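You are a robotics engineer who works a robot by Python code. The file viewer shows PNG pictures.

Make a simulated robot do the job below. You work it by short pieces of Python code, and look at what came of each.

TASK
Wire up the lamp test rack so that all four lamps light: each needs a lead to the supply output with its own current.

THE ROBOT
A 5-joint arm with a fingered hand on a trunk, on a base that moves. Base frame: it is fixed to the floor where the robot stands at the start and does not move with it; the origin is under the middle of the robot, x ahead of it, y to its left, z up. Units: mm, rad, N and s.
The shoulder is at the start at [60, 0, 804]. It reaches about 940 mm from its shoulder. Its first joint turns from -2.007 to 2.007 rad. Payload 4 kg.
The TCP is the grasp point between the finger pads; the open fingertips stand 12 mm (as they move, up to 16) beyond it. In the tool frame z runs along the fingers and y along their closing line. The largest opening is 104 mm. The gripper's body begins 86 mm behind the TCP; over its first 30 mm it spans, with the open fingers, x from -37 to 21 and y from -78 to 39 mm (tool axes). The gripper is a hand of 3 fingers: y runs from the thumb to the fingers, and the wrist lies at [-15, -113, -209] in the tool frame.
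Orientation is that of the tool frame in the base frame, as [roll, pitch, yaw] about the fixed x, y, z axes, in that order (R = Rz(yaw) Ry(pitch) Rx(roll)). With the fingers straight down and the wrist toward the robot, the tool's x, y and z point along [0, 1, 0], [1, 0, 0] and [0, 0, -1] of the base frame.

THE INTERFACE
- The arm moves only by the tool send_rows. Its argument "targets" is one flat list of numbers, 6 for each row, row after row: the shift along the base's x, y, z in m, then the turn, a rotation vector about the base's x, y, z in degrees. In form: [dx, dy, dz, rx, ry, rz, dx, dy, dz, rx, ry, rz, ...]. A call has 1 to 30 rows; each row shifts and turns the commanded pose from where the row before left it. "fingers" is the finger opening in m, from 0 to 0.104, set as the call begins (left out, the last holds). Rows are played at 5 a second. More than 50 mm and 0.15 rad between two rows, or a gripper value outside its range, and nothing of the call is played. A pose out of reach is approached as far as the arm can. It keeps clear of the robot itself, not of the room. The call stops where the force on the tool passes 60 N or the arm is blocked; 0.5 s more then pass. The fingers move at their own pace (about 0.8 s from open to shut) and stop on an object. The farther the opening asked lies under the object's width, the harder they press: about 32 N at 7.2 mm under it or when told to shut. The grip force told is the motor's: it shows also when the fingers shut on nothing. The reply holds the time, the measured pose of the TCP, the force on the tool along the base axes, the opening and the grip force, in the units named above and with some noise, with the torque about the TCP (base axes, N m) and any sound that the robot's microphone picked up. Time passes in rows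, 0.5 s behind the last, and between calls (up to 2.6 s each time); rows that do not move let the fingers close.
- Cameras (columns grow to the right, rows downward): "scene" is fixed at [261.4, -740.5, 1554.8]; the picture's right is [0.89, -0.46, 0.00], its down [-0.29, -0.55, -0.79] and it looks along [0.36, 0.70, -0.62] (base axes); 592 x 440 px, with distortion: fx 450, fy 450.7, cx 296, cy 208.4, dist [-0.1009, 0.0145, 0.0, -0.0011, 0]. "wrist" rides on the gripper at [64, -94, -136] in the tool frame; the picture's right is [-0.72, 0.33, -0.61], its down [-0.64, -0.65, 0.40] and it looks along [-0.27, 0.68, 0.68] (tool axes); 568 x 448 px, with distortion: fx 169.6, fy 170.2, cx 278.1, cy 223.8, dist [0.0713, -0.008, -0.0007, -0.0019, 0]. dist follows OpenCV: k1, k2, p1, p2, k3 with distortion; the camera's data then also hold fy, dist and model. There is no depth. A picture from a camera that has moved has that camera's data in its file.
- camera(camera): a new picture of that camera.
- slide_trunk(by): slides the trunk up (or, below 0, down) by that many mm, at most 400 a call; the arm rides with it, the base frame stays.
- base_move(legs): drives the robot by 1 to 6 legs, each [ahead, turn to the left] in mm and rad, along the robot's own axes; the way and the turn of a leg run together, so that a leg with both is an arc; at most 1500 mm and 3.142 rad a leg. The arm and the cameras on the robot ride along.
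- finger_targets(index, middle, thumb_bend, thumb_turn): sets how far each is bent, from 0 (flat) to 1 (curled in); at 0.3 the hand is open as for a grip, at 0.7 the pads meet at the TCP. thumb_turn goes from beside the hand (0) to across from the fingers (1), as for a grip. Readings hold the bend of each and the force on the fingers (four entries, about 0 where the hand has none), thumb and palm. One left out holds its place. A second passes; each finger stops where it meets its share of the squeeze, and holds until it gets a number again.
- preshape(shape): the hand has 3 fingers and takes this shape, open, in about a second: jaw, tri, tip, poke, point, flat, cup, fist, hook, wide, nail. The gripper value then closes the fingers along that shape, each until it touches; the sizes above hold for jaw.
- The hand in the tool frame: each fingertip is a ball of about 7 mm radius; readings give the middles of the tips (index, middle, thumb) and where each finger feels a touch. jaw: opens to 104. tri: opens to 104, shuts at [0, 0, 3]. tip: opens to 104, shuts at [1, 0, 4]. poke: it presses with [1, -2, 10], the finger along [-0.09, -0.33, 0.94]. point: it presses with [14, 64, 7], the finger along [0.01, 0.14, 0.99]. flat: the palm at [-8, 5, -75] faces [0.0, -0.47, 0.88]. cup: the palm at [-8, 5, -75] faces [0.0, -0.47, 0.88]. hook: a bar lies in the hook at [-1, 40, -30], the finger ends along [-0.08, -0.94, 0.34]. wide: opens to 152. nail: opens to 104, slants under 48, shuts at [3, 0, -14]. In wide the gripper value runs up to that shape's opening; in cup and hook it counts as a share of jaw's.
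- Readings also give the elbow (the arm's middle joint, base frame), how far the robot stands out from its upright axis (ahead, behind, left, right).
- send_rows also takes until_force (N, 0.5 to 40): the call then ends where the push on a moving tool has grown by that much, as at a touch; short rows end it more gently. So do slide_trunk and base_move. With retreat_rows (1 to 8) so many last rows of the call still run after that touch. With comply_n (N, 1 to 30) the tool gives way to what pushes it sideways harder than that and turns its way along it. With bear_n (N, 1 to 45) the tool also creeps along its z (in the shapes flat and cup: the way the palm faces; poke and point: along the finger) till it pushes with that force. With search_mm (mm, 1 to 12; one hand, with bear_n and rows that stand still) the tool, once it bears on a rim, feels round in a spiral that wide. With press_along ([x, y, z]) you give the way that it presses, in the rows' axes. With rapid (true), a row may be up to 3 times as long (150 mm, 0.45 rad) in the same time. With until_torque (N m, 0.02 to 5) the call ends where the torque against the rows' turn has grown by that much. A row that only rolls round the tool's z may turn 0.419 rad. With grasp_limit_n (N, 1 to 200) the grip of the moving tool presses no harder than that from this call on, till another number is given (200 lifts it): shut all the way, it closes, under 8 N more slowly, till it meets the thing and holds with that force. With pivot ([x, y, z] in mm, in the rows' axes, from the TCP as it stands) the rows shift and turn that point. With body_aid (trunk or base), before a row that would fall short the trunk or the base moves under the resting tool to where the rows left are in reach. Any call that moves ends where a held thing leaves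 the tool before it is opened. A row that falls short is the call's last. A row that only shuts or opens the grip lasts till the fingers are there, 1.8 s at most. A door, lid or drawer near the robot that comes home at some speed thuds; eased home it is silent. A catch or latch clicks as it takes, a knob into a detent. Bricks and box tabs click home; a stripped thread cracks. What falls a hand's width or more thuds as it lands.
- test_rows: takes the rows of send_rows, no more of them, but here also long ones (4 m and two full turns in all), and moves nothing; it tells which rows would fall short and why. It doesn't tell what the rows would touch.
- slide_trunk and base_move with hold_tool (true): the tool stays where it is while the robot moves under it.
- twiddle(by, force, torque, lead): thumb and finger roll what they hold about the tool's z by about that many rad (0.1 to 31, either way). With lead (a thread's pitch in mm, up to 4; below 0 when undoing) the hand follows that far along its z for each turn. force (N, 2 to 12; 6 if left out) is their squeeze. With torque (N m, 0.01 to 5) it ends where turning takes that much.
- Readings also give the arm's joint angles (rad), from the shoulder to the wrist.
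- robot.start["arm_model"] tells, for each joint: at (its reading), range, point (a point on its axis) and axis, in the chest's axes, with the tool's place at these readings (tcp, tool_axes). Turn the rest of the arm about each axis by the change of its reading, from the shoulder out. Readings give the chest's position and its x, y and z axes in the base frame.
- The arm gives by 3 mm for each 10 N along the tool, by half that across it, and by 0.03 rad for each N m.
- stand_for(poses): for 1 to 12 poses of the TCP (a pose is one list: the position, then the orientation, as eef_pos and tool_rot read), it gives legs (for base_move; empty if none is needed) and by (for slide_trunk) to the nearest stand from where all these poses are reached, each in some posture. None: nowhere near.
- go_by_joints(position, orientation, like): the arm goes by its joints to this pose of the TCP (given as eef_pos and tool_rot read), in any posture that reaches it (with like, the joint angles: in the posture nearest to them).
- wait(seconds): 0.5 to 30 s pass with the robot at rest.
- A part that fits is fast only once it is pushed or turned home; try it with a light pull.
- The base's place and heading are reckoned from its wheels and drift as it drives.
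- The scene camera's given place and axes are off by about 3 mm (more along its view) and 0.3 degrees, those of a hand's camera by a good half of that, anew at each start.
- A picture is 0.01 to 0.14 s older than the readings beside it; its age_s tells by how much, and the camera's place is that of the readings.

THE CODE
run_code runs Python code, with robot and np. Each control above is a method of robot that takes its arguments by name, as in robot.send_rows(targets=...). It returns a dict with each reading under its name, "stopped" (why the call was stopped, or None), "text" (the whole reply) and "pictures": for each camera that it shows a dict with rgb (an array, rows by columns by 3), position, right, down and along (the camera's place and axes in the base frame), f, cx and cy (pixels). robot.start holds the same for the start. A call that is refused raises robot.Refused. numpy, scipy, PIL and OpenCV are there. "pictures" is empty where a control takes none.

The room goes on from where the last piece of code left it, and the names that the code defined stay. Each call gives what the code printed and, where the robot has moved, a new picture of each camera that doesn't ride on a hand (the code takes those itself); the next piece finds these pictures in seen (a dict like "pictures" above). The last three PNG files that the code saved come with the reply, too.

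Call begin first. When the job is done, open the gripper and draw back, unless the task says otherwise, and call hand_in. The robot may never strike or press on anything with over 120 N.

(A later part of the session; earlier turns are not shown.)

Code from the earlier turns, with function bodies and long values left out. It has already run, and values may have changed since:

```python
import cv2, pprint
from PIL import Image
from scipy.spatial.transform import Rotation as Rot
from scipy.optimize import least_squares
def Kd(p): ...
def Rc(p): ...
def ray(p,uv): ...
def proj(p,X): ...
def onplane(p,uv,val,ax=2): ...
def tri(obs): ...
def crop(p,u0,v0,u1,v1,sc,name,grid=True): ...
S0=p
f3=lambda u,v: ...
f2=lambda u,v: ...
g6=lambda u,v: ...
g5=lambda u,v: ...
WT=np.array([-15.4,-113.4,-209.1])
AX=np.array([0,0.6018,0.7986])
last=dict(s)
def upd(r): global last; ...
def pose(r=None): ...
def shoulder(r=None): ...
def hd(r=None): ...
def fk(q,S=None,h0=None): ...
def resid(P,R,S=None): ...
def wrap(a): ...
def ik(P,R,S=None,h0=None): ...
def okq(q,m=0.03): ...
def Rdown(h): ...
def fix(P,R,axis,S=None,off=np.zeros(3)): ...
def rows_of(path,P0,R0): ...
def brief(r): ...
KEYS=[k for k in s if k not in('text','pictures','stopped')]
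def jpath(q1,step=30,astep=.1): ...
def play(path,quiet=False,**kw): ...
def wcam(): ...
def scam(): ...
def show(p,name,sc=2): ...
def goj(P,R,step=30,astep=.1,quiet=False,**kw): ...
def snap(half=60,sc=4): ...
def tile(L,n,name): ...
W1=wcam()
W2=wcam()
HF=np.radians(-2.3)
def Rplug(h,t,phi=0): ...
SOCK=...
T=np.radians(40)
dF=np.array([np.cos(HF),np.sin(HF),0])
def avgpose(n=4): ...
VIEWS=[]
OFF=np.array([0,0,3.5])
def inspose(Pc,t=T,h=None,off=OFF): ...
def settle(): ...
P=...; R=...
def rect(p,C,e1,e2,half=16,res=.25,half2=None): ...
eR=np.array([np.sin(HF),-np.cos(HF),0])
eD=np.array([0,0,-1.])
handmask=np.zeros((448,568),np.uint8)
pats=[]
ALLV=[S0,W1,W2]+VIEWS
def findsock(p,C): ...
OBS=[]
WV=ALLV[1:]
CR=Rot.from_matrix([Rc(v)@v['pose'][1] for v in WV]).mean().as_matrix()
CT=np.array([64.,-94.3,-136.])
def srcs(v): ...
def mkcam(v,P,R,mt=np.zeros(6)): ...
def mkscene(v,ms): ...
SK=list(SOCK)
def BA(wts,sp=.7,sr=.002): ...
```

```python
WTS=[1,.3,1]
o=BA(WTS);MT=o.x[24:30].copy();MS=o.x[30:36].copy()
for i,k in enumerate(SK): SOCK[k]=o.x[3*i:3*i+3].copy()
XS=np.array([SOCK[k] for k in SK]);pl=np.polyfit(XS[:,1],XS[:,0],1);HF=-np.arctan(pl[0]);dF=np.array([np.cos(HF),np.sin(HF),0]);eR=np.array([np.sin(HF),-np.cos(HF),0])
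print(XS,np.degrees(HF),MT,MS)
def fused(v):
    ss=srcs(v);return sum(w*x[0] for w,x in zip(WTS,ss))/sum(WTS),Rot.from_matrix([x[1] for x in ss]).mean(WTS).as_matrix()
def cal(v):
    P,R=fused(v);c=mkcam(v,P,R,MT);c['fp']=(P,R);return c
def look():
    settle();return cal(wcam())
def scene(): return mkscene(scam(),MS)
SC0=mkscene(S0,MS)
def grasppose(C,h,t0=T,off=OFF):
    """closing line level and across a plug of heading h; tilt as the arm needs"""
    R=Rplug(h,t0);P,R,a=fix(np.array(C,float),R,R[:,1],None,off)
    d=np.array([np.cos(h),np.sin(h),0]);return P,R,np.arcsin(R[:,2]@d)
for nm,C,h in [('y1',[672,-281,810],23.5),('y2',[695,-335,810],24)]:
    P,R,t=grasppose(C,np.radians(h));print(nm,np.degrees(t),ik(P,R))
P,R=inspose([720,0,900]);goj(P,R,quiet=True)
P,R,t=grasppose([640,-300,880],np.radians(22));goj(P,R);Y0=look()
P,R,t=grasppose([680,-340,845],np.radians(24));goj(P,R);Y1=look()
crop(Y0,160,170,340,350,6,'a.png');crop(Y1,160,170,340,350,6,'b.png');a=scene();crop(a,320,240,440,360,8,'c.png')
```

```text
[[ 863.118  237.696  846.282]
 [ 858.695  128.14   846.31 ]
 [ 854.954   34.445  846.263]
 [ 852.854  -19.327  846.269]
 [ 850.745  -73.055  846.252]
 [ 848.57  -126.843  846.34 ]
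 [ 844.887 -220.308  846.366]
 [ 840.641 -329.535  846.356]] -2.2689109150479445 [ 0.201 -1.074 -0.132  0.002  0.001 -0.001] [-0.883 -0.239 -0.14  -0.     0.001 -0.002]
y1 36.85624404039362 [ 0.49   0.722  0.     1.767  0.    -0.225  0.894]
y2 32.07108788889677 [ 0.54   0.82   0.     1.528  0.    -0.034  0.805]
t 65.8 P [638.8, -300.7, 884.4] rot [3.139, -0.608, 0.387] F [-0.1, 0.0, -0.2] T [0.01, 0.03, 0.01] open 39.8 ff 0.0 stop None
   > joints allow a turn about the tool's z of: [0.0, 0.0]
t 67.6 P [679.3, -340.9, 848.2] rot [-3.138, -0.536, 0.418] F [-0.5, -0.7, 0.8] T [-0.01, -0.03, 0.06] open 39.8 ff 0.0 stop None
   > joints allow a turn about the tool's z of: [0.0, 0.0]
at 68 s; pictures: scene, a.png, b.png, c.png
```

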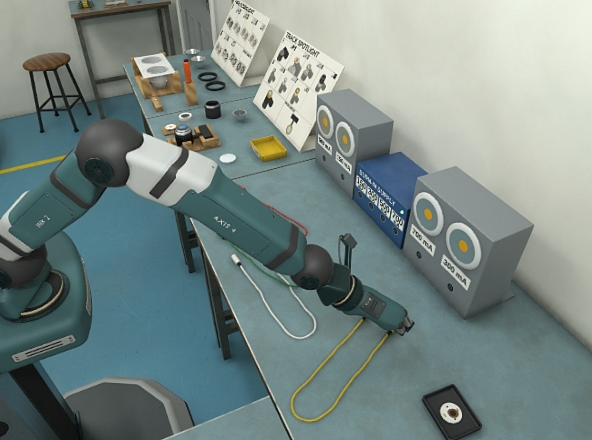

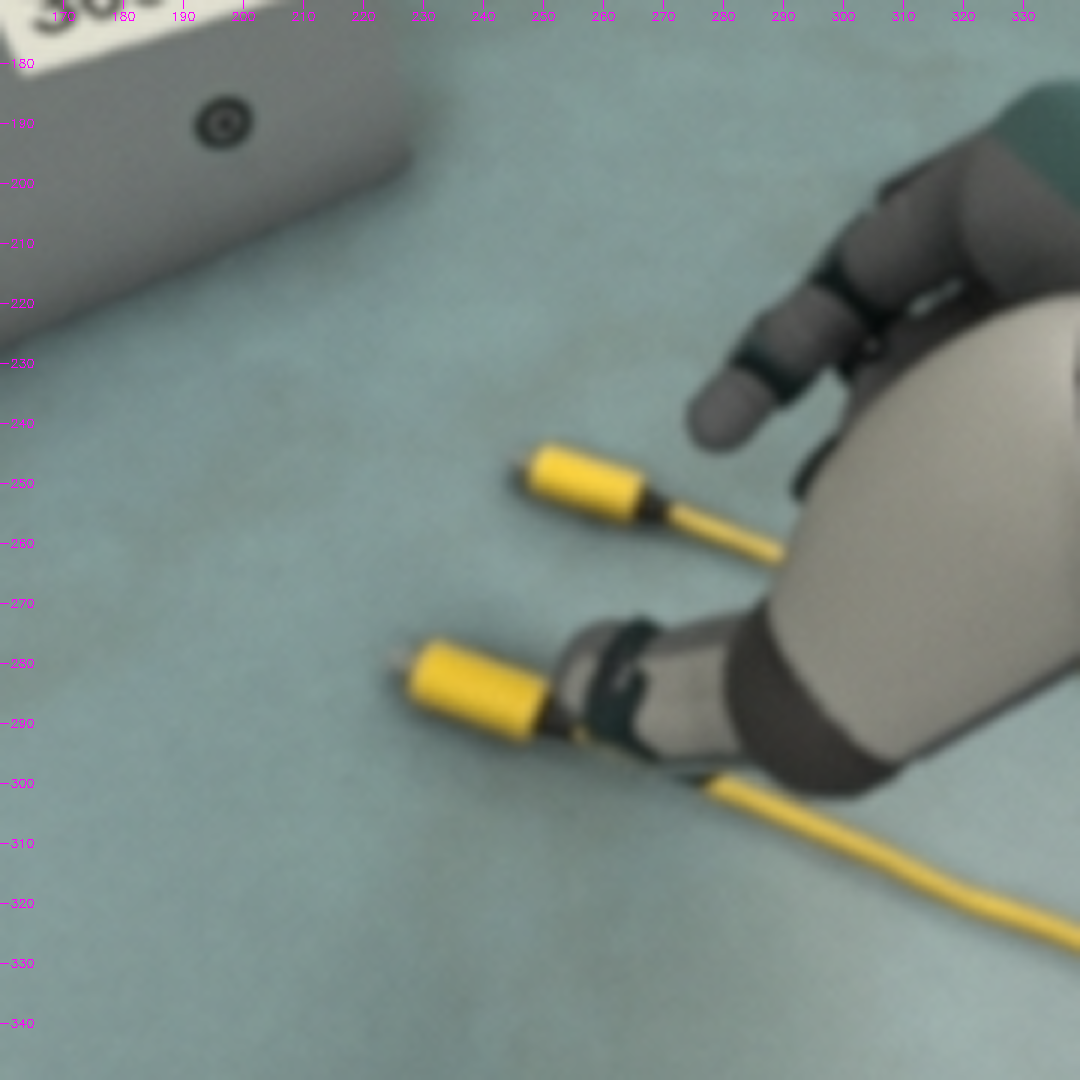

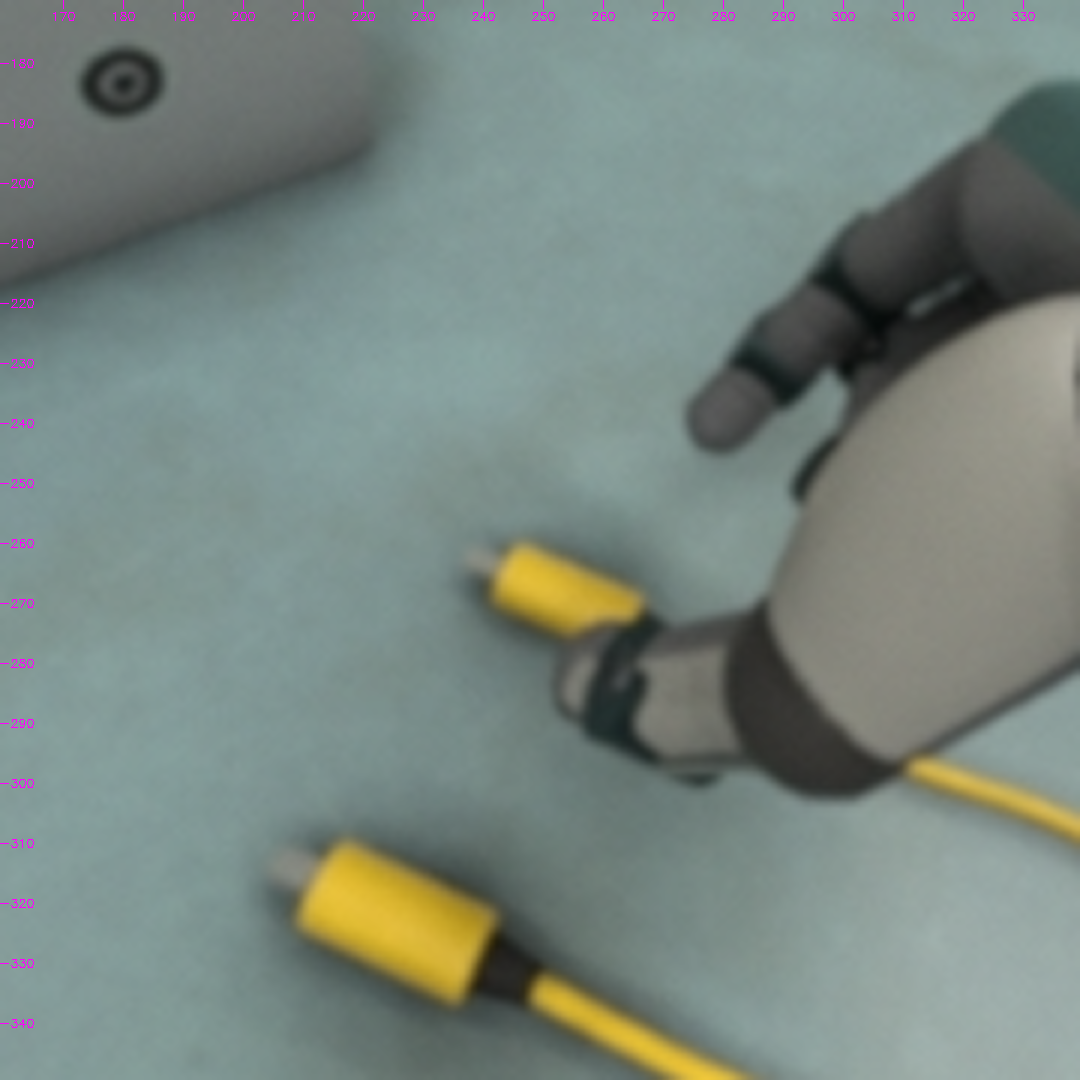

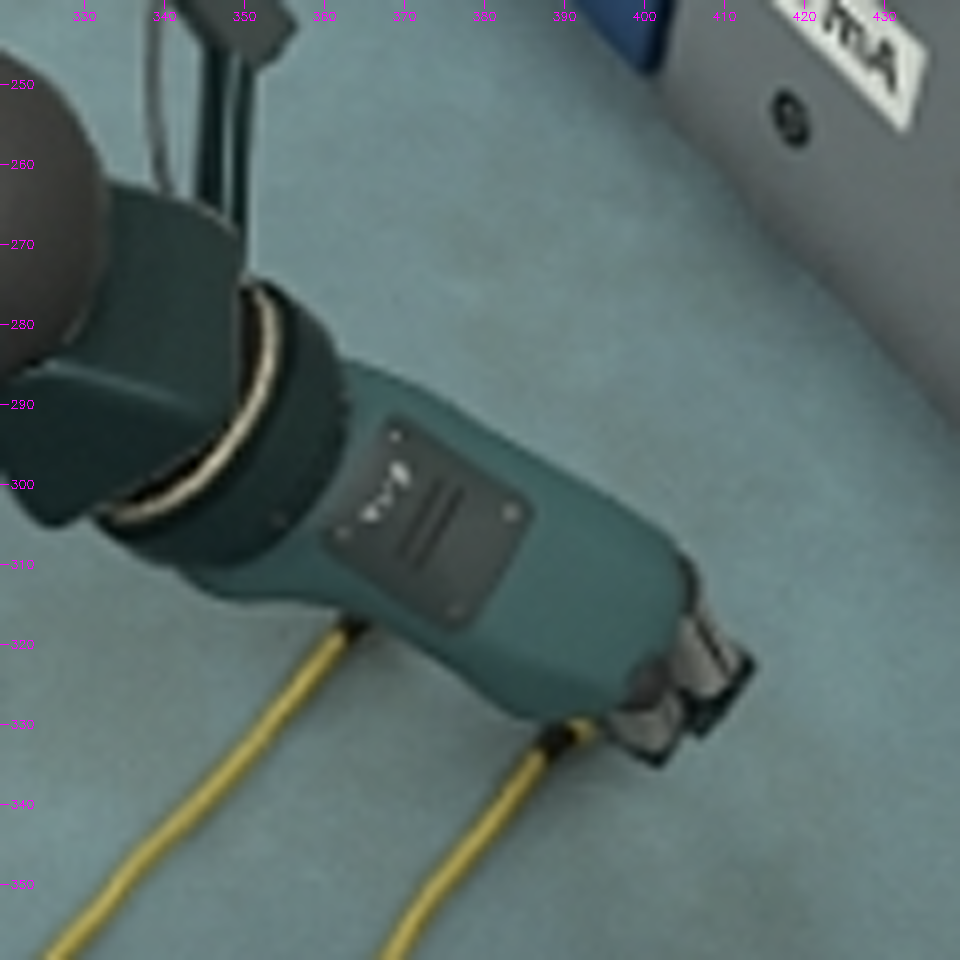

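```python
def colmap(rgb,col):
    a=rgb.astype(np.float32);r,g,b=a[...,0],a[...,1],a[...,2];sm=r+g+b+30
    if col=='y': return np.clip(((r-b)/sm+.02)/.30,0,1)
    if col=='r': return np.clip(((r-g)/sm+.02)/.28,0,1)
    if col=='g': return np.clip(((g-(r+b)/2)/sm-.04)/.15,0,1)
    if col=='w': return np.clip((r-135)/80,0,1)
PR,PL,PIN=7.,30.,9.5
def basis(d):
    e1=np.cross(d,[0,0,1.]);e1/=np.linalg.norm(e1);return e1,np.cross(d,e1)
TH=np.linspace(0,2*np.pi,28,endpoint=False)
def hull(p,C,d,s0,s1,r0,r1):
    e1,e2=basis(d);c=np.cos(TH)[:,None]*e1+np.sin(TH)[:,None]*e2
    uv=proj(p,np.vstack([C+s0*d+r0*c,C+s1*d+r1*c]))
    return uv[cv2.convexHull(uv.astype(np.float32),returnPoints=False)[:,0]]
def sdf(H,pts):
    e=np.roll(H,-1,0)-H;n=np.stack([e[:,1],-e[:,0]],1);n/=np.linalg.norm(n,axis=1)[:,None]+1e-9
    if ((H.mean(0)-H)*n).sum(1).mean()>0: n=-n
    return (pts@n.T-(H*n).sum(1)).max(1)
def dvec(h,pit=0): return np.array([np.cos(h)*np.cos(pit),np.sin(h)*np.cos(pit),np.sin(pit)])
def resfun(p,col,C,d,occ=None,mar=7):
    m=colmap(p['rgb'],col);H=hull(p,C,d,-PL/2,PL/2,PR,PR)
    u0,v0=np.maximum(H.min(0)-mar,0).astype(int);u1,v1=np.minimum(H.max(0)+mar+1,m.shape[::-1]).astype(int)
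    U,V=np.meshgrid(np.arange(u0,u1),np.arange(v0,v1));pts=np.stack([U.ravel(),V.ravel()],1)
    pts=pts[sdf(H,pts)<mar]
    if occ is not None: pts=pts[occ[pts[:,1],pts[:,0]]==0]
    val=m[pts[:,1],pts[:,0]]
    def f(C,d,r=None,L=None):
        r=r or PR;L=L or PL
        sd=sdf(hull(p,C,d,-L/2,L/2,r,r),pts);mod=1/(1+np.exp(np.clip(sd/.45,-30,30)))
        w=np.ones(len(pts))
        sl=np.minimum(sdf(hull(p,C,d,-L/2-40,-L/2-8,4,3.5),pts),sdf(hull(p,C,d,L/2,L/2+PIN,3.2,3.2),pts) if col=='w' else 99)
        w=np.where((sl<1)&(sd>1.),0,1.)
        return (mod-val)*w
    return f
def overlay(p,C,d,half=45,sc=6):
    uv=proj(p,C);H,W=p['rgb'].shape[:2];u0=int(np.clip(uv[0]-half,0,W-2*half));v0=int(np.clip(uv[1]-half,0,H-2*half))
    im=crop(p,u0,v0,u0+2*half,v0+2*half,sc,None,False)
    for a in [(-PL/2,PL/2,PR,PR),(PL/2,PL/2+PIN,2.75,2.75),(-PL/2-12,-PL/2,2.5,4.3)]:
        Hh=(hull(p,C,d,*a)-[u0,v0]+.5)*sc-.5;cv2.polylines(im,[(Hh*16).astype(np.int32)],True,(255,0,255),1,cv2.LINE_AA,4)
    return im
def fitmulti(ps,col,C,h,size=False):
    x=np.array([*C,h,PR,PL])
    for it in range(3):
        fs=[resfun(p,col,x[:3],dvec(x[3]),mar=9 if it==0 else 5) for p in ps]
        x=least_squares(lambda x:np.concatenate([f(x[:3],dvec(x[3]),x[4] if size else None,x[5] if size else None) for f in fs]),x,x_scale=[1,1,1,.05,1,1],diff_step=None,max_nfev=25).x
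    return x
CV=[cal(v) for v in VIEWS]
ps=[SC0,Y0,Y1,CV[4],CV[7],CV[8]]
x=fitmulti(ps,'y',[674,-279,809],np.radians(23.5),True);print(x,np.degrees(x[3]))
ps2=[SC0,Y0,CV[7],CV[2]]
x2=fitmulti(ps2,'y',[697,-333,809],np.radians(23.5),True);print(x2,np.degrees(x2[3]))
tile([overlay(p,x[:3],dvec(x[3]),30,8) for p in ps],3,'a.png')
```

```text
[ 670.011 -279.423  807.489    0.389    6.721   28.37 ] 22.307975064450112
[ 693.107 -333.443  807.956    0.389    6.665   27.689] 22.26480316906356
at 68 s; pictures: a.png
```

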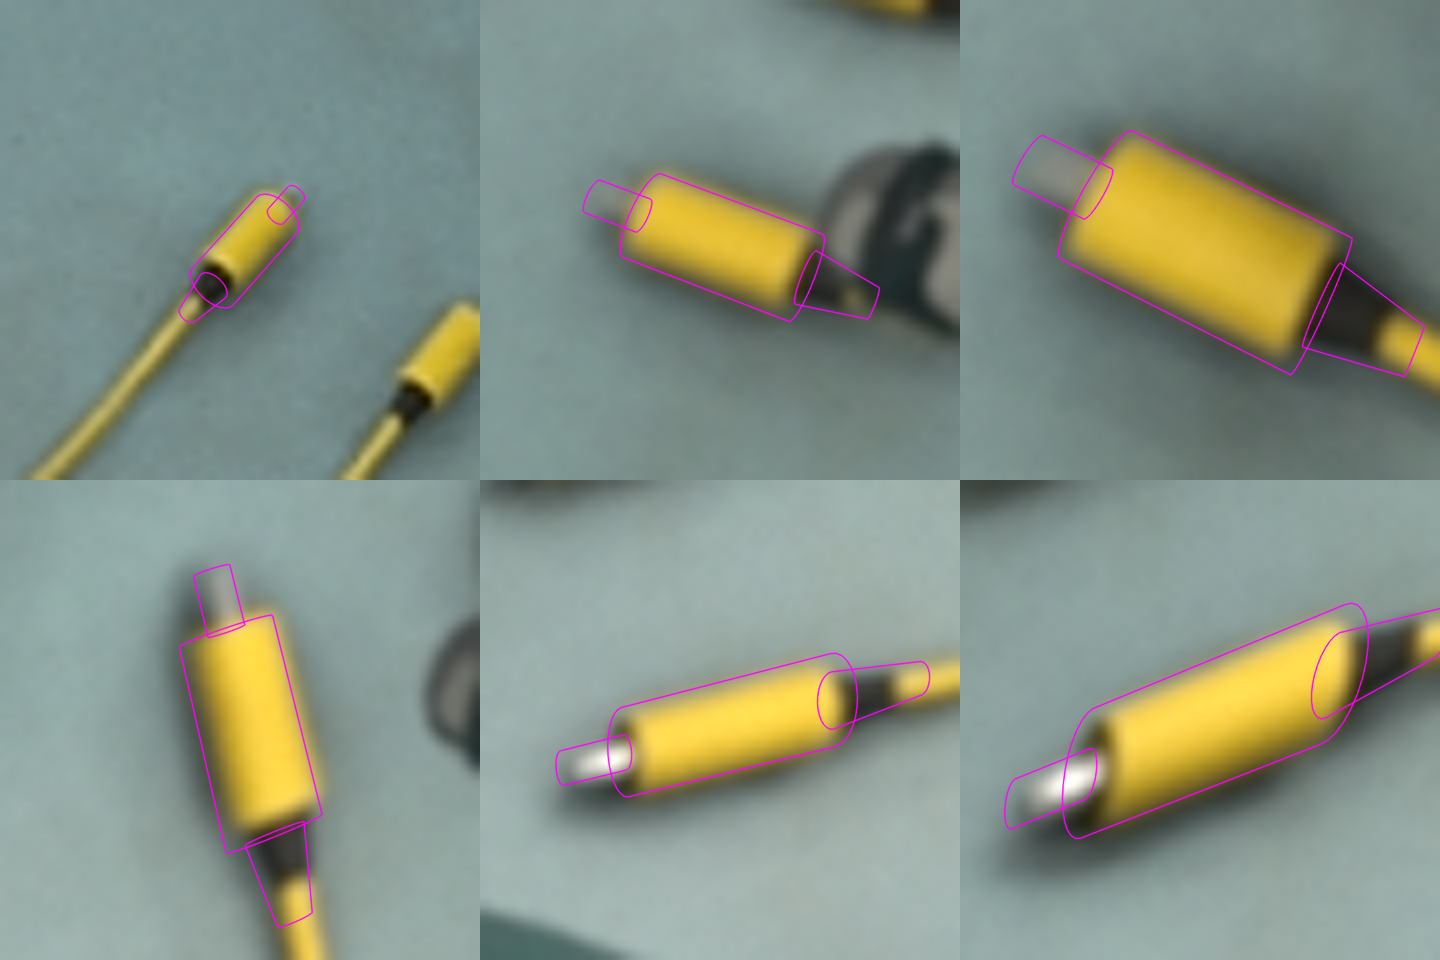

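```python
from scipy.spatial.transform import Slerp
PR,PL,PIN=6.6,28.,10.;ZP=807.7
CUR=Y1['fp']
def blend(A,B,w):
    return A[0]*(1-w)+B[0]*w,Rot.from_matrix([A[1],B[1]]).mean([1-w+1e-9,w+1e-9]).as_matrix()
def play(path,quiet=False,**kw):
    global CUR
    rows=rows_of(path,*CUR)
    for i in range(0,len(rows),180):
        r=upd(robot.send_rows(targets=rows[i:i+180],**kw))
        if r['stopped']: break
    M=pose();e=np.linalg.norm(M[0]-path[-1][0])
    CUR=M if (r['stopped'] or e>4 or 'bear_n' in kw or 'comply_n' in kw) else blend(path[-1],M,.35)
    if not quiet or r['stopped']: brief(r);print('   err',M[0]-path[-1][0],np.degrees(Rot.from_matrix(M[1]@path[-1][1].T).as_rotvec()))
    return r
def lpath(P,R,step=20,astep=.06,A=None):
    P0,R0=A or CUR
    n=max(1,int(np.ceil(max(np.linalg.norm(P-P0)/step,Rot.from_matrix(R@R0.T).magnitude()/astep))))
    sl=Slerp([0,1],Rot.from_matrix([R0,R]));out=[]
    for i in range(1,n+1):
        Pi=P0+(P-P0)*i/n;Ri=sl(i/n).as_matrix()
        if i<n:
            W=Pi+Ri@WT-shoulder();nn=np.array([-W[1],W[0],0]);ax=np.cross(Ri@AX,nn)
            Pi,Ri,_=fix(Pi,Ri,ax)
        assert okq(ik(Pi,Ri),0.0),(Pi,ik(Pi,Ri));out.append((Pi,Ri))
    return out
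def lin(P,R,step=20,astep=.06,**kw): return play(lpath(P,R,step,astep),**kw)
def look():
    global CUR
    settle();c=cal(wcam());CUR=blend(CUR,c['fp'],.4) if np.linalg.norm(CUR[0]-c['fp'][0])<3 else c['fp'];c['fp']=CUR
    return mkcam(c,*CUR,MT)
def grip(o,n=4,**kw):
    r=upd(robot.send_rows(targets=[0.]*(6*n),fingers=o,**kw));brief(r);print('   tips',r['fingertips'],'ffs',r['finger forces']);return r
KEYS.append('joints allow')
C=x2[:3].copy();C[2]=ZP;h=x2[3];G=C-2*dvec(h)
P,R,t=grasppose(G+[0,0,16],h);lin(P,R,fingers=0.028);v=look();crop(v,210,200,330,320,8,'a.png')
P,R,t=grasppose(G+[0,0,-4],h);r=lin(P,R,step=2,until_force=2.5);print(r['text'])
v=look();P,R=CUR;print('tips',[P+R@np.array(f) for f in last['fingertips']],last['contact_force'])
Image.fromarray(overlay(v,C,dvec(h),50,8)).save('b.png')
```

```text
t 69.2 P [688.8, -335.3, 828.2] rot [3.138, -0.597, 0.396] F [-0.4, -0.3, 0.5] T [-0.01, 0.01, -0.04] open 26.6 ff 0.0 stop None
   err [-0.632 -0.352  1.607] [-0.18  -0.01   0.309]
t 72.5 P [688.6, -335.0, 812.8] rot [3.14, -0.594, 0.395] F [0.1, 0.1, 1.7] T [0.03, -0.02, 0.0] open 27.7 ff 0.1 stop stopped in row 10: the force on the tool changed by as much as was asked; the commanded pose now lies on the row's line, as far along as the tool got
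   > touch: [-, -, [-5.8, -23.9, 12.4]]
   > stopped in row 10: the force on the tool changed by as much as was asked; the commanded pose now lies on the row's line, as far along as the tool got
   err [-0.832 -0.052  6.207] [-0.158  0.185  0.316]
time_s: 72.5
eef_pos: [688.6, -335.0, 812.8]
tool_rot: [3.14, -0.594, 0.395]
contact_force: [0.1, 0.1, 1.7]
torque: [0.03, -0.02, 0.0]
opening: 27.7
finger_force: 0.1
shape: tip
bend: [0.59, 0.93, 0.6, 1.0]
finger forces: [0.0, 0.0, 0.0, 0.1, 0.9, 0.0]
fingertips: [[0.6, 20.3, 3.9], [-9.2, -3.8, -47.0], [0.4, -21.9, 2.3]]
touch: [-, -, [-5.8, -23.9, 12.4]]
joint angles: [0.539, 0.81, 0.0, 1.571, 0.0, -0.089, 0.843]
elbow: [293.9, -141.2, 1207.7]
joints allow a turn about the tool's z of: [0.0, 0.0]
trunk travel left (down, up): [-514.0, 476.0]
robot x, y, heading: [0.0, -0.3, 0.002]
stands out: [710.0, 286.0, 326.0, 399.0]
chest position: [-0.7, 0.5, 1000.2]
chest axes: [[1.0, 0.0, 0.0], [0.0, 1.0, 0.0], [0.0, 0.0, 1.0]]
stopped in row 10: the force on the tool changed by as much as was asked; the commanded pose now lies on the row's line, as far along as the tool got
tips [array([ 698.965, -353.243,  809.914]), array([ 655.883, -344.957,  846.56 ]), array([ 681.811, -314.67 ,  811.054])] [-0.3, 0.0, 0.5]
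at 73 s; pictures: scene, a.png, b.png
```

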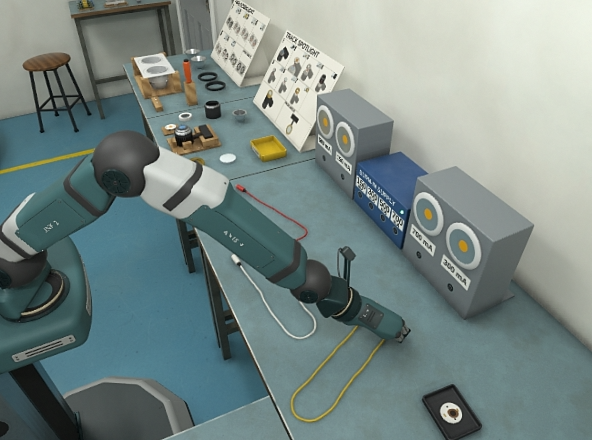

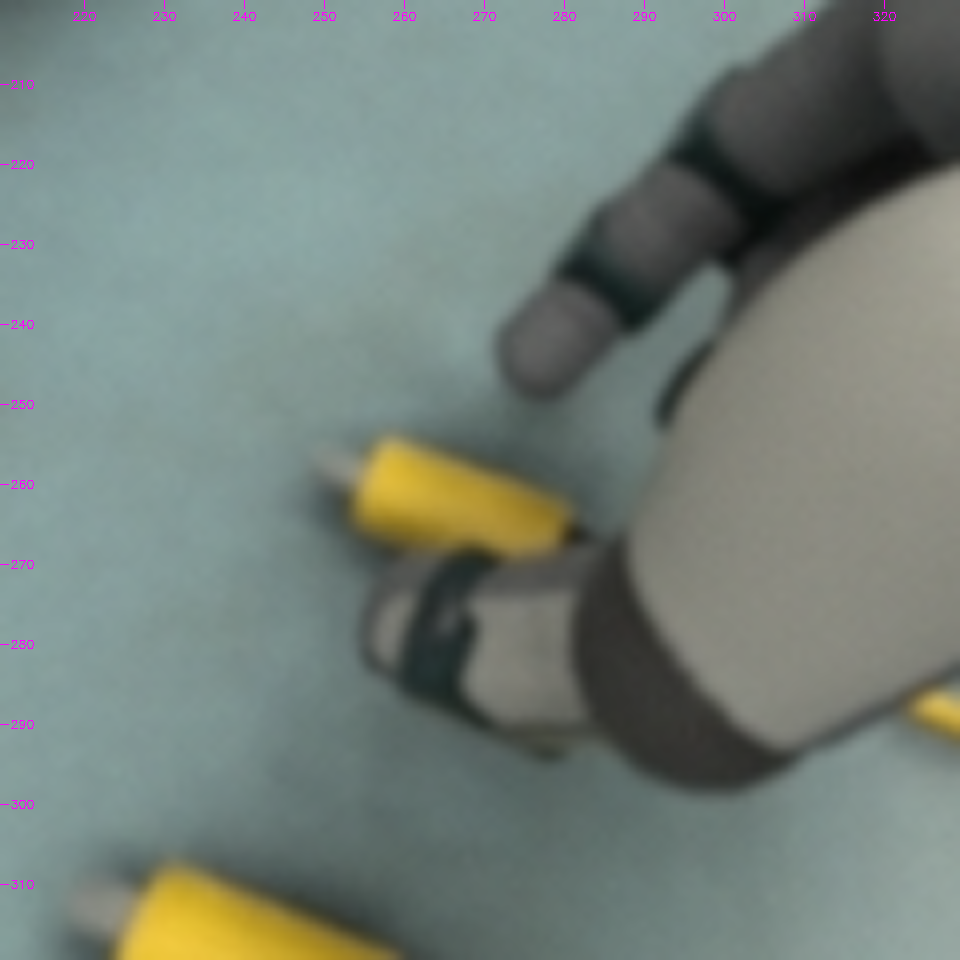

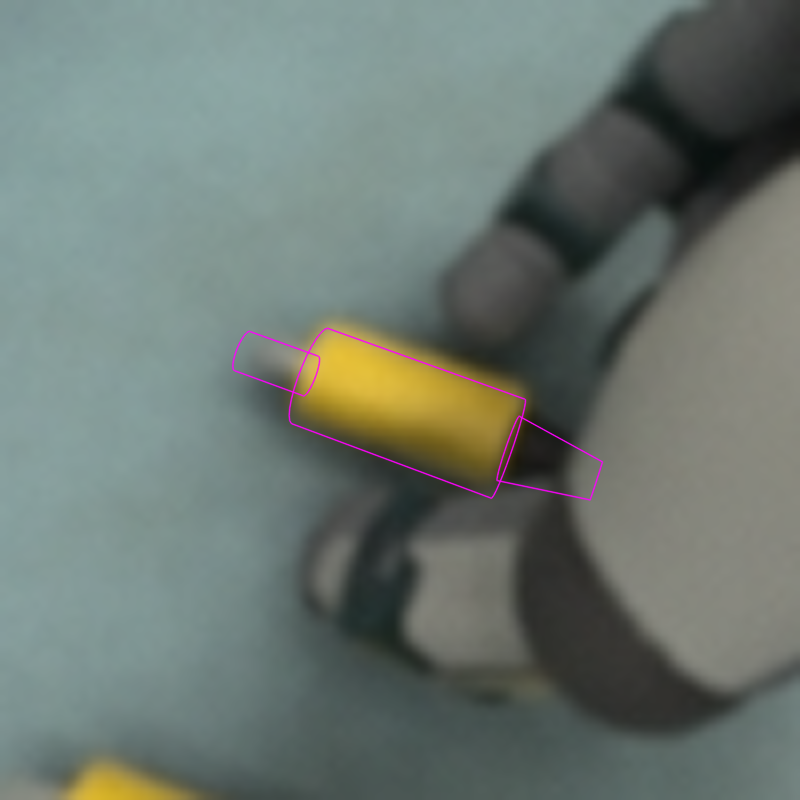

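```python
r=grip(0.0,6,grasp_limit_n=6)
v=look();print(last['touch'] if 'touch' in last else None,last['finger forces'],last['fingertips'],last['opening'],last['contact_force'])
P,R=CUR;print('plug in tool',R.T@(C-P),R.T@dvec(h))
ims=[overlay(v,C,dvec(h),40,8)]
r=grip(0.0,6,grasp_limit_n=15)
v=look();print(last.get('touch'),last['finger forces'],last['fingertips'],last['opening'],last['contact_force'])
ims.append(overlay(v,C,dvec(h),40,8));tile(ims,2,'a.png')
```

```text
t 75.4 P [689.1, -336.5, 812.0] rot [3.138, -0.594, 0.394] F [-0.2, 0.2, 0.6] T [0.01, 0.04, 0.02] open 6.7 ff 3.2 stop None
   > mean force: [0.03, 0.0, 0.27]
   > touch: [[-0.1, 5.9, 5.5], -, [-0.2, -5.8, 5.1]]
   tips [[1.2, 11.9, 3.3], [-9.0, -4.1, -54.0], [0.1, -12.1, 3.1]] ffs [3.2, 0.0, 0.0, 0.1, 3.0, 0.0]
[[-0.5, 5.4, 5.9], None, [-0.2, -6.3, 4.8]] [3.3, 0.1, 0.1, 0.0, 3.1, 0.0] [[1.2, 11.9, 3.3], [-9.0, -4.1, -54.0], [0.1, -12.1, 3.1]] 6.7 [-0.3, -0.2, 0.9]
plug in tool [ 1.269 -0.598  6.99 ] [0.829 0.004 0.56 ]
t 77.5 P [689.2, -336.4, 811.9] rot [3.138, -0.594, 0.394] F [0.1, 0.5, 0.8] T [-0.04, 0.02, 0.01] open 7.6 ff 7.1 stop None
   > mean force: [0.18, -0.32, 0.54]
   > touch: [[0.3, 6.2, 5.0], -, [-0.2, -6.1, 4.9]]
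   tips [[0.9, 10.3, 4.3], [-9.1, -3.3, -58.3], [1.0, -10.6, 3.3]] ffs [6.3, 0.1, 0.0, 0.1, 5.8, 0.0]
[[0.0, 6.0, 5.4], None, [0.3, -6.2, 4.5]] [6.0, 0.0, 0.0, 0.1, 5.7, 0.0] [[0.9, 10.3, 4.3], [-9.1, -3.3, -58.3], [1.0, -10.6, 3.3]] 7.6 [0.1, -0.2, 1.3]
at 78 s; pictures: scene, a.png
```

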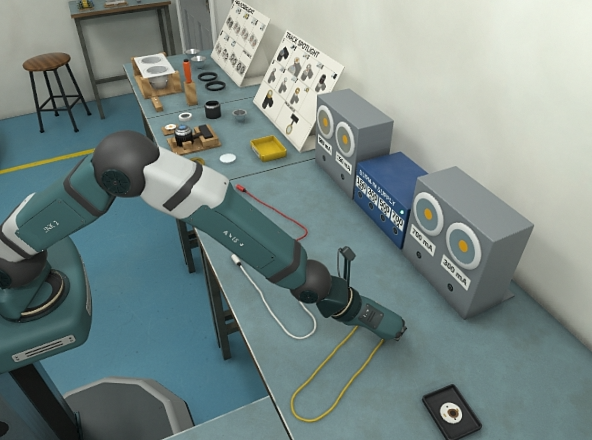

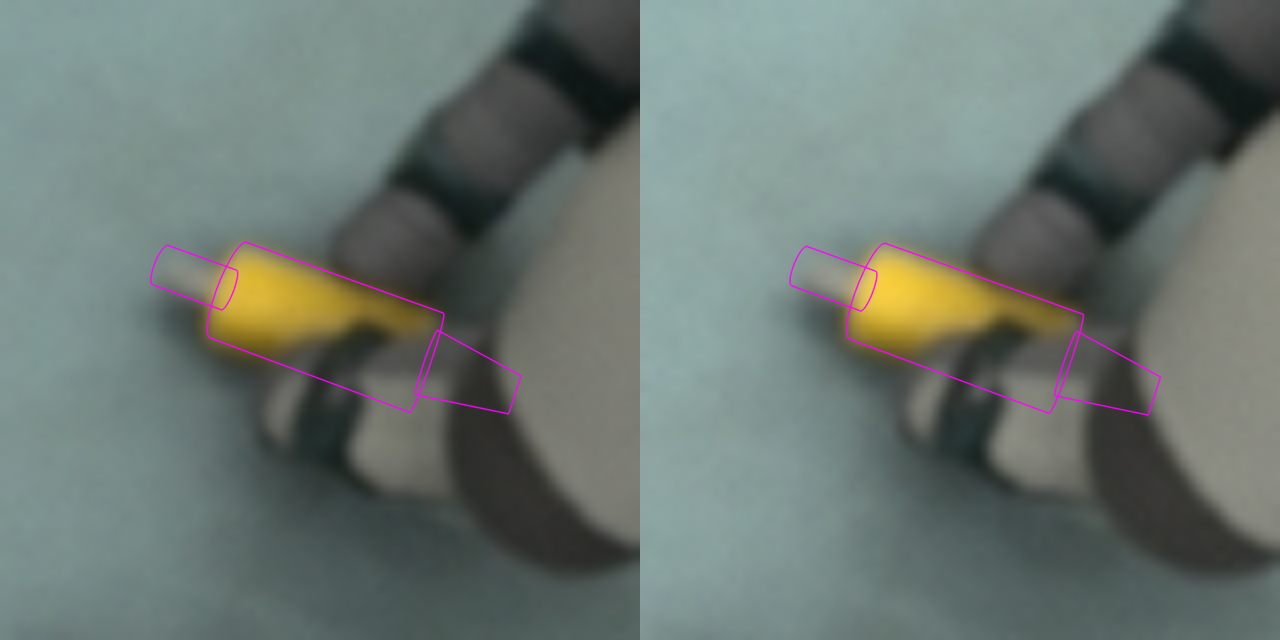

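```python
KEYS+=['mean force']
r=grip(0.0,6,grasp_limit_n=40)
v=look();print(last.get('touch'),last['finger forces'],last['fingertips'],last['opening'],last['finger_force'])
P,R=CUR;CH=R.T@(C-P);DH=R.T@dvec(h);print(CH,DH)
V0=v
ims=[crop(v,235,220,315,300,9,None)]
P2,R2,_=fix(P+[0,0,40],R,dvec(h));lin(P2,R2,step=6)
v=look();print(last.get('touch'),last['finger forces'],last['fingertips'],last['opening'],last['finger_force'])
ims.append(crop(v,235,220,315,300,9,None));tile(ims,2,'a.png')
a=scene();crop(a,320,240,440,360,8,'c.png')
```

```text
t 79.6 P [689.2, -336.4, 812.1] rot [3.138, -0.594, 0.396] F [-0.1, -0.4, 0.8] T [0.0, 0.01, 0.0] open 6.9 ff 14.4 stop None
   > touch: [[-0.6, 6.5, 4.7], -, [-0.3, -6.8, 3.9]]
   tips [[0.9, 10.3, 4.3], [-8.1, -1.9, -58.9], [1.0, -10.6, 3.3]] ffs [13.5, 0.0, 0.1, 0.0, 13.6, 0.0]
[[0.0, 6.9, 4.5], None, [-0.2, -6.0, 3.9]] [13.5, 0.1, 0.0, 0.1, 13.6, 0.0] [[0.9, 10.3, 4.3], [-8.1, -1.9, -58.9], [1.0, -10.6, 3.3]] 6.9 14.5
[ 1.204 -0.917  7.099] [0.828 0.004 0.56 ]
t 82.3 P [689.3, -335.1, 851.2] rot [3.138, -0.594, 0.394] F [0.2, -0.8, -0.9] T [-0.01, 0.01, -0.02] open 6.4 ff 21.5 stop None
   err [ 0.444  1.079 -1.709] [ 0.174  0.105 -0.042]
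None [0.0, 0.0, 0.0, 0.0, 0.0, 0.1] [[2.1, 3.9, 4.2], [-7.9, -3.5, -48.8], [-1.2, -3.5, 1.8]] 0.1 31.8
at 83 s; pictures: scene, a.png, c.png
```

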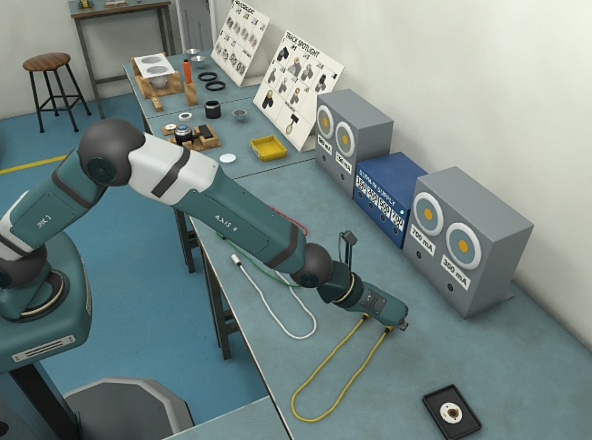

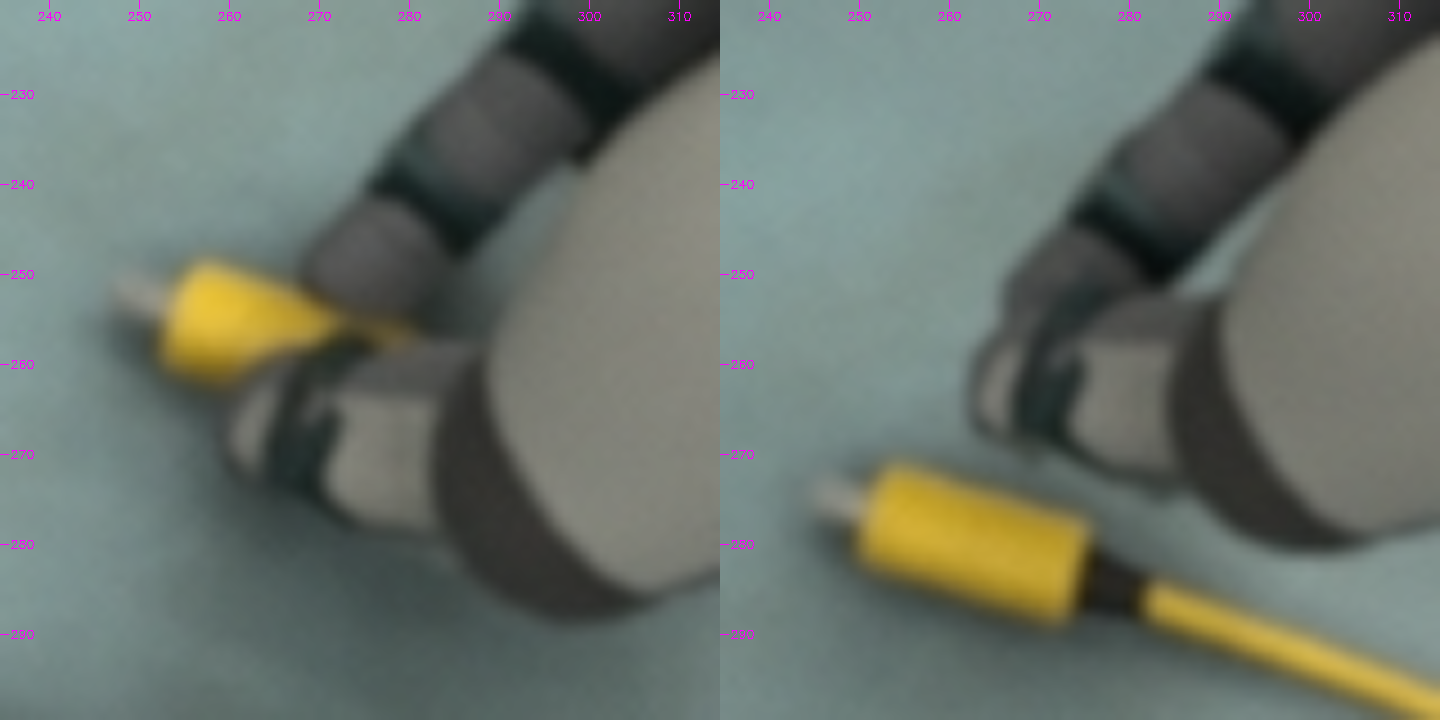

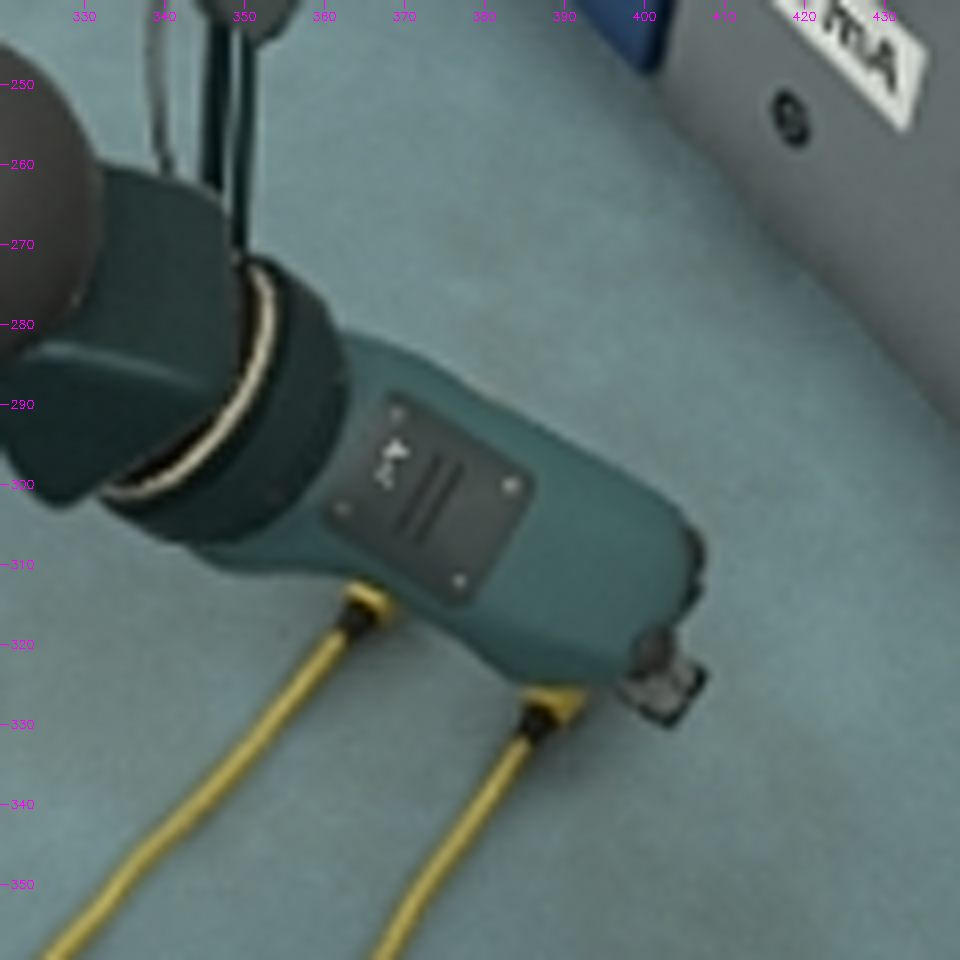

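```python
grip(0.014,4,grasp_limit_n=12)
def tch(r=None):
    r=r or last
    return [None if x is None else np.array(x) for x in (r.get('touch') or [None]*3)]
def rep(tag=''):
    r=upd(robot.wait(seconds=.6));print(tag,'P',r['eef_pos'],'F',r['contact_force'],'open',r['opening'],'ff',r['finger_force'],r['finger forces'],'touch',r.get('touch'),'tips',r['fingertips'][0],r['fingertips'][2]);return r
spot=np.array([740,-190,0.])
def atspot(z,t,phi=0):
    R=Rplug(np.arctan2(spot[1],680)+np.arctan2(.602,.7986*np.sin(t)),t,phi);P,R,a=fix(spot+[0,0,z],R,[0,0,1],None,OFF);return P,R
P,R=atspot(850,np.radians(36));lin(P,R,quiet=True)
for t,phi in [(36,0),(36,8),(0,0)]:
    t=np.radians(t);phi=np.radians(phi)
    lin(*atspot(822,t,phi),quiet=True);look()
    r=lin(*atspot(800,t,phi),step=2,until_force=2.5,quiet=True)
    r=rep('touch');
    for k in range(3):
        r=upd(robot.send_rows(targets=[0,0,-.001,0,0,0]));r=rep(' +1');P,R=pose()
        print('      world',[None if x is None else (P+R@x)[2].round(1) for x in tch()],[(P+R@np.array(x))[2].round(1) for x in r['fingertips']])
        if r['contact_force'][2]>8: break
    CUR=pose();lin(*atspot(822,t,phi),quiet=True)
```

```text
t 84.6 P [689.3, -335.0, 851.2] rot [3.138, -0.594, 0.394] F [0.1, 0.3, -0.6] T [-0.04, -0.01, 0.01] open 12.7 ff 0.0 stop None
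   tips [[0.1, 14.4, 4.0], [-9.6, -3.9, -47.1], [-0.2, -15.1, 3.4]] ffs [0.0, 0.1, 0.0, 0.0, 0.0, 0.1]
t 91.3 P [739.9, -190.1, 811.7] rot [3.142, -0.633, 0.58] F [0.0, 0.6, 1.3] T [0.0, 0.06, 0.0] open 12.9 ff 0.0 stop stopped in row 9: the force on the tool changed by as much as was asked; the commanded pose now lies on the row's line, as far along as the tool got
   > touch: [-, -, [-5.4, -17.1, 12.0]]
   > stopped in row 9: the force on the tool changed by as much as was asked; the commanded pose now lies on the row's line, as far along as the tool got
   err [1.62  1.029 8.868] [ 0.163 -0.214 -0.032]
touch P [739.9, -190.1, 811.7] F [0.0, -0.1, 0.6] open 12.9 ff 0.1 [0.1, 0.0, 0.0, 0.1, 0.7, 0.0] touch [None, None, [-5.3, -17.2, 12.1]] tips [0.1, 14.4, 4.0] [-0.2, -15.1, 3.4]
 +1 P [739.8, -190.2, 811.5] F [0.0, -0.2, -0.4] open 15.0 ff 0.2 [0.0, 0.1, 0.0, 0.0, 0.3, 0.0] touch None tips [0.1, 14.4, 4.0] [0.2, -13.8, 1.9]
      world [None, None, None] [np.float64(808.3), np.float64(843.8), np.float64(810.1)]
 +1 P [739.7, -190.0, 811.4] F [-0.1, -0.7, 2.2] open 13.3 ff 0.1 [0.0, 0.0, 0.0, 0.1, 2.2, 0.1] touch [None, None, [-6.0, -16.1, 11.4]] tips [0.1, 14.4, 4.0] [-0.9, -14.6, 2.9]
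      world [None, None, np.float64(798.7)] [np.float64(808.2), np.float64(843.7), np.float64(808.5)]
 +1 P [739.0, -190.8, 811.3] F [-0.5, -0.5, 4.0] open 14.9 ff 0.1 [1.1, 0.0, 0.0, 0.0, 2.8, 0.0] touch [[-5.0, 13.8, 10.9], None, [-4.4, -17.0, 11.5]] tips [1.3, 13.9, 3.7] [1.0, -14.7, 3.6]
      world [np.float64(799.5), None, np.float64(799.4)] [np.float64(809.1), np.float64(843.6), np.float64(809.0)]
t 99.2 P [737.2, -192.5, 814.0] rot [-2.976, -0.617, 0.401] F [-1.1, 0.4, 1.5] T [-0.06, -0.04, -0.03] open 10.7 ff 0.1 stop stopped in row 8: the force on the tool changed by as much as was asked; the commanded pose now lies on the row's line, as far along as the tool got
   > touch: [[-4.7, 14.0, 12.1], -, -]
   > stopped in row 8: the force on the tool changed by as much as was asked; the commanded pose now lies on the row's line, as far along as the tool got
   err [-1.175 -1.178 11.196] [-0.37   0.11   0.252]
touch P [737.5, -192.2, 814.0] F [0.4, 0.4, 1.1] open 11.9 ff 0.1 [1.8, 0.0, 0.0, 0.0, 0.0, 0.0] touch [[-4.8, 14.8, 10.8], None, None] tips [0.3, 13.7, 4.4] [-0.2, -15.1, 3.6]
 +1 P [737.5, -192.2, 813.7] F [0.7, 1.0, 2.7] open 13.4 ff 0.0 [2.5, 0.0, 0.1, 0.0, 0.0, 0.0] touch [[-4.5, 14.4, 11.1], None, None] tips [0.3, 13.7, 4.4] [-0.2, -15.1, 3.6]
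      world [np.float64(800.2), None, None] [np.float64(808.5), np.float64(846.5), np.float64(812.7)]
 +1 P [737.5, -192.4, 813.6] F [0.0, 0.0, 5.3] open 13.2 ff 0.1 [5.0, 0.1, 0.0, 0.0, 0.0, 0.0] touch [[-4.7, 14.2, 11.2], None, None] tips [-0.3, 14.1, 4.2] [-0.2, -15.1, 3.6]
      world [np.float64(800.0), None, None] [np.float64(808.2), np.float64(846.4), np.float64(812.6)]
 +1 P [737.3, -192.5, 813.5] F [0.0, 0.8, 6.8] open 13.0 ff 0.1 [6.3, 0.1, 0.0, 0.1, 0.0, 0.0] touch [[-5.5, 14.1, 11.0], None, None] tips [1.1, 14.2, 3.4] [-0.2, -15.1, 3.6]
      world [np.float64(799.6), None, None] [np.float64(809.5), np.float64(846.3), np.float64(812.5)]
t 111.2 P [741.8, -189.4, 811.5] rot [-3.14, -0.001, 1.276] F [0.2, -0.2, 1.0] T [0.01, 0.0, 0.04] open 15.3 ff 0.1 stop stopped in row 8: the force on the tool changed by as much as was asked; the commanded pose now lies on the row's line, as far along as the tool got
   > stopped in row 8: the force on the tool changed by as much as was asked; the commanded pose now lies on the row's line, as far along as the tool got
   err [1.8 0.6 8. ] [ 0.081  0.071 -0.005]
touch P [741.7, -189.4, 811.6] F [0.4, 0.2, -0.5] open 15.4 ff 0.1 [0.1, 0.1, 0.0, 0.0, 0.0, 0.1] touch None tips [0.0, 14.0, 4.0] [-0.2, -15.1, 3.6]
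 +1 P [741.9, -189.5, 811.4] F [-0.4, -0.9, 1.4] open 15.3 ff 0.0 [2.0, 0.1, 0.0, 0.1, 0.1, 0.0] touch [[2.4, 16.1, 12.7], None, None] tips [0.0, 14.0, 4.0] [-0.2, -15.1, 3.6]
      world [np.float64(798.7), None, None] [np.float64(807.4), np.float64(858.5), np.float64(807.8)]
 +1 P [741.7, -189.5, 811.2] F [-0.6, 0.6, 1.6] open 16.1 ff 0.0 [2.7, 0.0, 0.0, 0.0, 0.1, 0.0] touch [[3.1, 15.9, 11.8], None, None] tips [0.0, 14.0, 4.0] [-0.2, -15.1, 3.6]
      world [np.float64(799.5), None, None] [np.float64(807.3), np.float64(858.3), np.float64(807.5)]
 +1 P [741.9, -189.5, 811.2] F [-0.2, 1.5, 5.2] open 15.3 ff 0.0 [4.7, 0.0, 0.0, 0.0, 0.1, 0.0] touch [[2.6, 15.9, 12.0], None, None] tips [0.0, 14.0, 4.0] [-0.2, -15.1, 3.6]
      world [np.float64(799.3), None, None] [np.float64(807.3), np.float64(858.3), np.float64(807.5)]
at 115 s; pictures: scene
```

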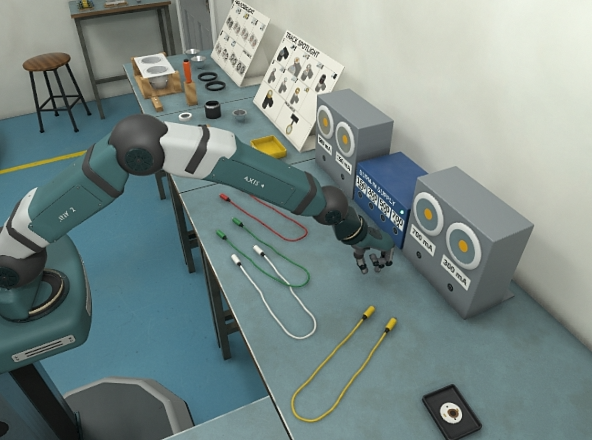

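```python
def BA2():
    base=[fused(v) for v in WV];n=len(WV)
    def f(x):
        X=x[:24].reshape(8,3);mt=x[24:30];ms=x[30:36];dv=x[36:].reshape(n,6)
        cams=[mkscene(S0,ms)]+[mkcam(v,b[0]+d[:3],Rot.from_rotvec(d[3:]).as_matrix()@b[1],mt) for v,b,d in zip(WV,base,dv)]
        r=[(proj(cams[iv],X[SK.index(k)])-uv)/.15 for k,iv,uv in OBS]
        pl=np.polyfit(X[:,1],X[:,0],1)
        return np.concatenate(r+[mt[:3]/1.7,mt[3:]/.003,ms[:3]/3.5,ms[3:]/.005,(dv[:,:3]/.6).ravel(),(dv[:,3:]/.001).ravel(),(X[:,2]-845.2)/.5,(X[:,0]-np.polyval(pl,X[:,1]))/.5])
    return least_squares(f,o.x,x_scale='jac',max_nfev=15)
o2=BA2();print(o2.cost,o2.x[:24].reshape(8,3),o2.x[24:36])
MT=o2.x[24:30].copy();MS=o2.x[30:36].copy()
for i,k in enumerate(SK): SOCK[k]=o2.x[3*i:3*i+3].copy()
ZP=806.7
def fitflat(ps,col,C,h,occ=None,z=None):
    z=z or ZP;x=np.array([C[0],C[1],h])
    for it in range(3):
        fs=[resfun(p,col,np.r_[x[:2],z],dvec(x[2]),occ=occ if p['f']<200 else None,mar=12 if it==0 else 5) for p in ps]
        x=least_squares(lambda x:np.concatenate([f(np.r_[x[:2],z],dvec(x[2])) for f in fs]),x,x_scale=[1,1,.05],max_nfev=25).x
    return np.r_[x[:2],z],x[2]
sc=scene();C,h=fitflat([sc],'y',C,h);print(C,np.degrees(h))
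P,R,t=grasppose(C-25*dvec(h)+[0,0,50],h);lin(CUR[0]+[0,0,30],CUR[1],quiet=True,fingers=0.03);lin(P,R,quiet=True)
P,R,t=grasppose(C-10*dvec(h)+[0,0,16],h);lin(P,R,quiet=True);v=look()
C2,h2=fitflat([v],'y',C,h);print(C2,np.degrees(h2),np.degrees(t))
print(fitmulti([sc,v],'y',C,h))
tile([overlay(sc,C,dvec(h),40,7),overlay(v,C2,dvec(h2),40,7)],2,'a.png')
```

```text
14.650483345971574 [[ 863.484  239.199  845.01 ]
 [ 859.11   129.355  845.171]
 [ 855.467   35.503  845.159]
 [ 853.49   -18.363  845.128]
 [ 851.453  -72.2    845.13 ]
 [ 849.299 -126.126  845.294]
 [ 845.698 -219.788  845.404]
 [ 841.643 -329.326  845.374]] [ 0.506 -1.2    0.565  0.002  0.002  0.    -0.723 -1.612 -0.192 -0.     0.002 -0.001]
[ 695.098 -325.21   806.7  ] 27.294358630366546
[ 693.552 -327.779  806.7  ] 25.490000769371964 28.06850913217859
[ 692.793 -326.695  809.154    0.459    6.6     28.   ]
at 122 s; pictures: scene, a.png
```

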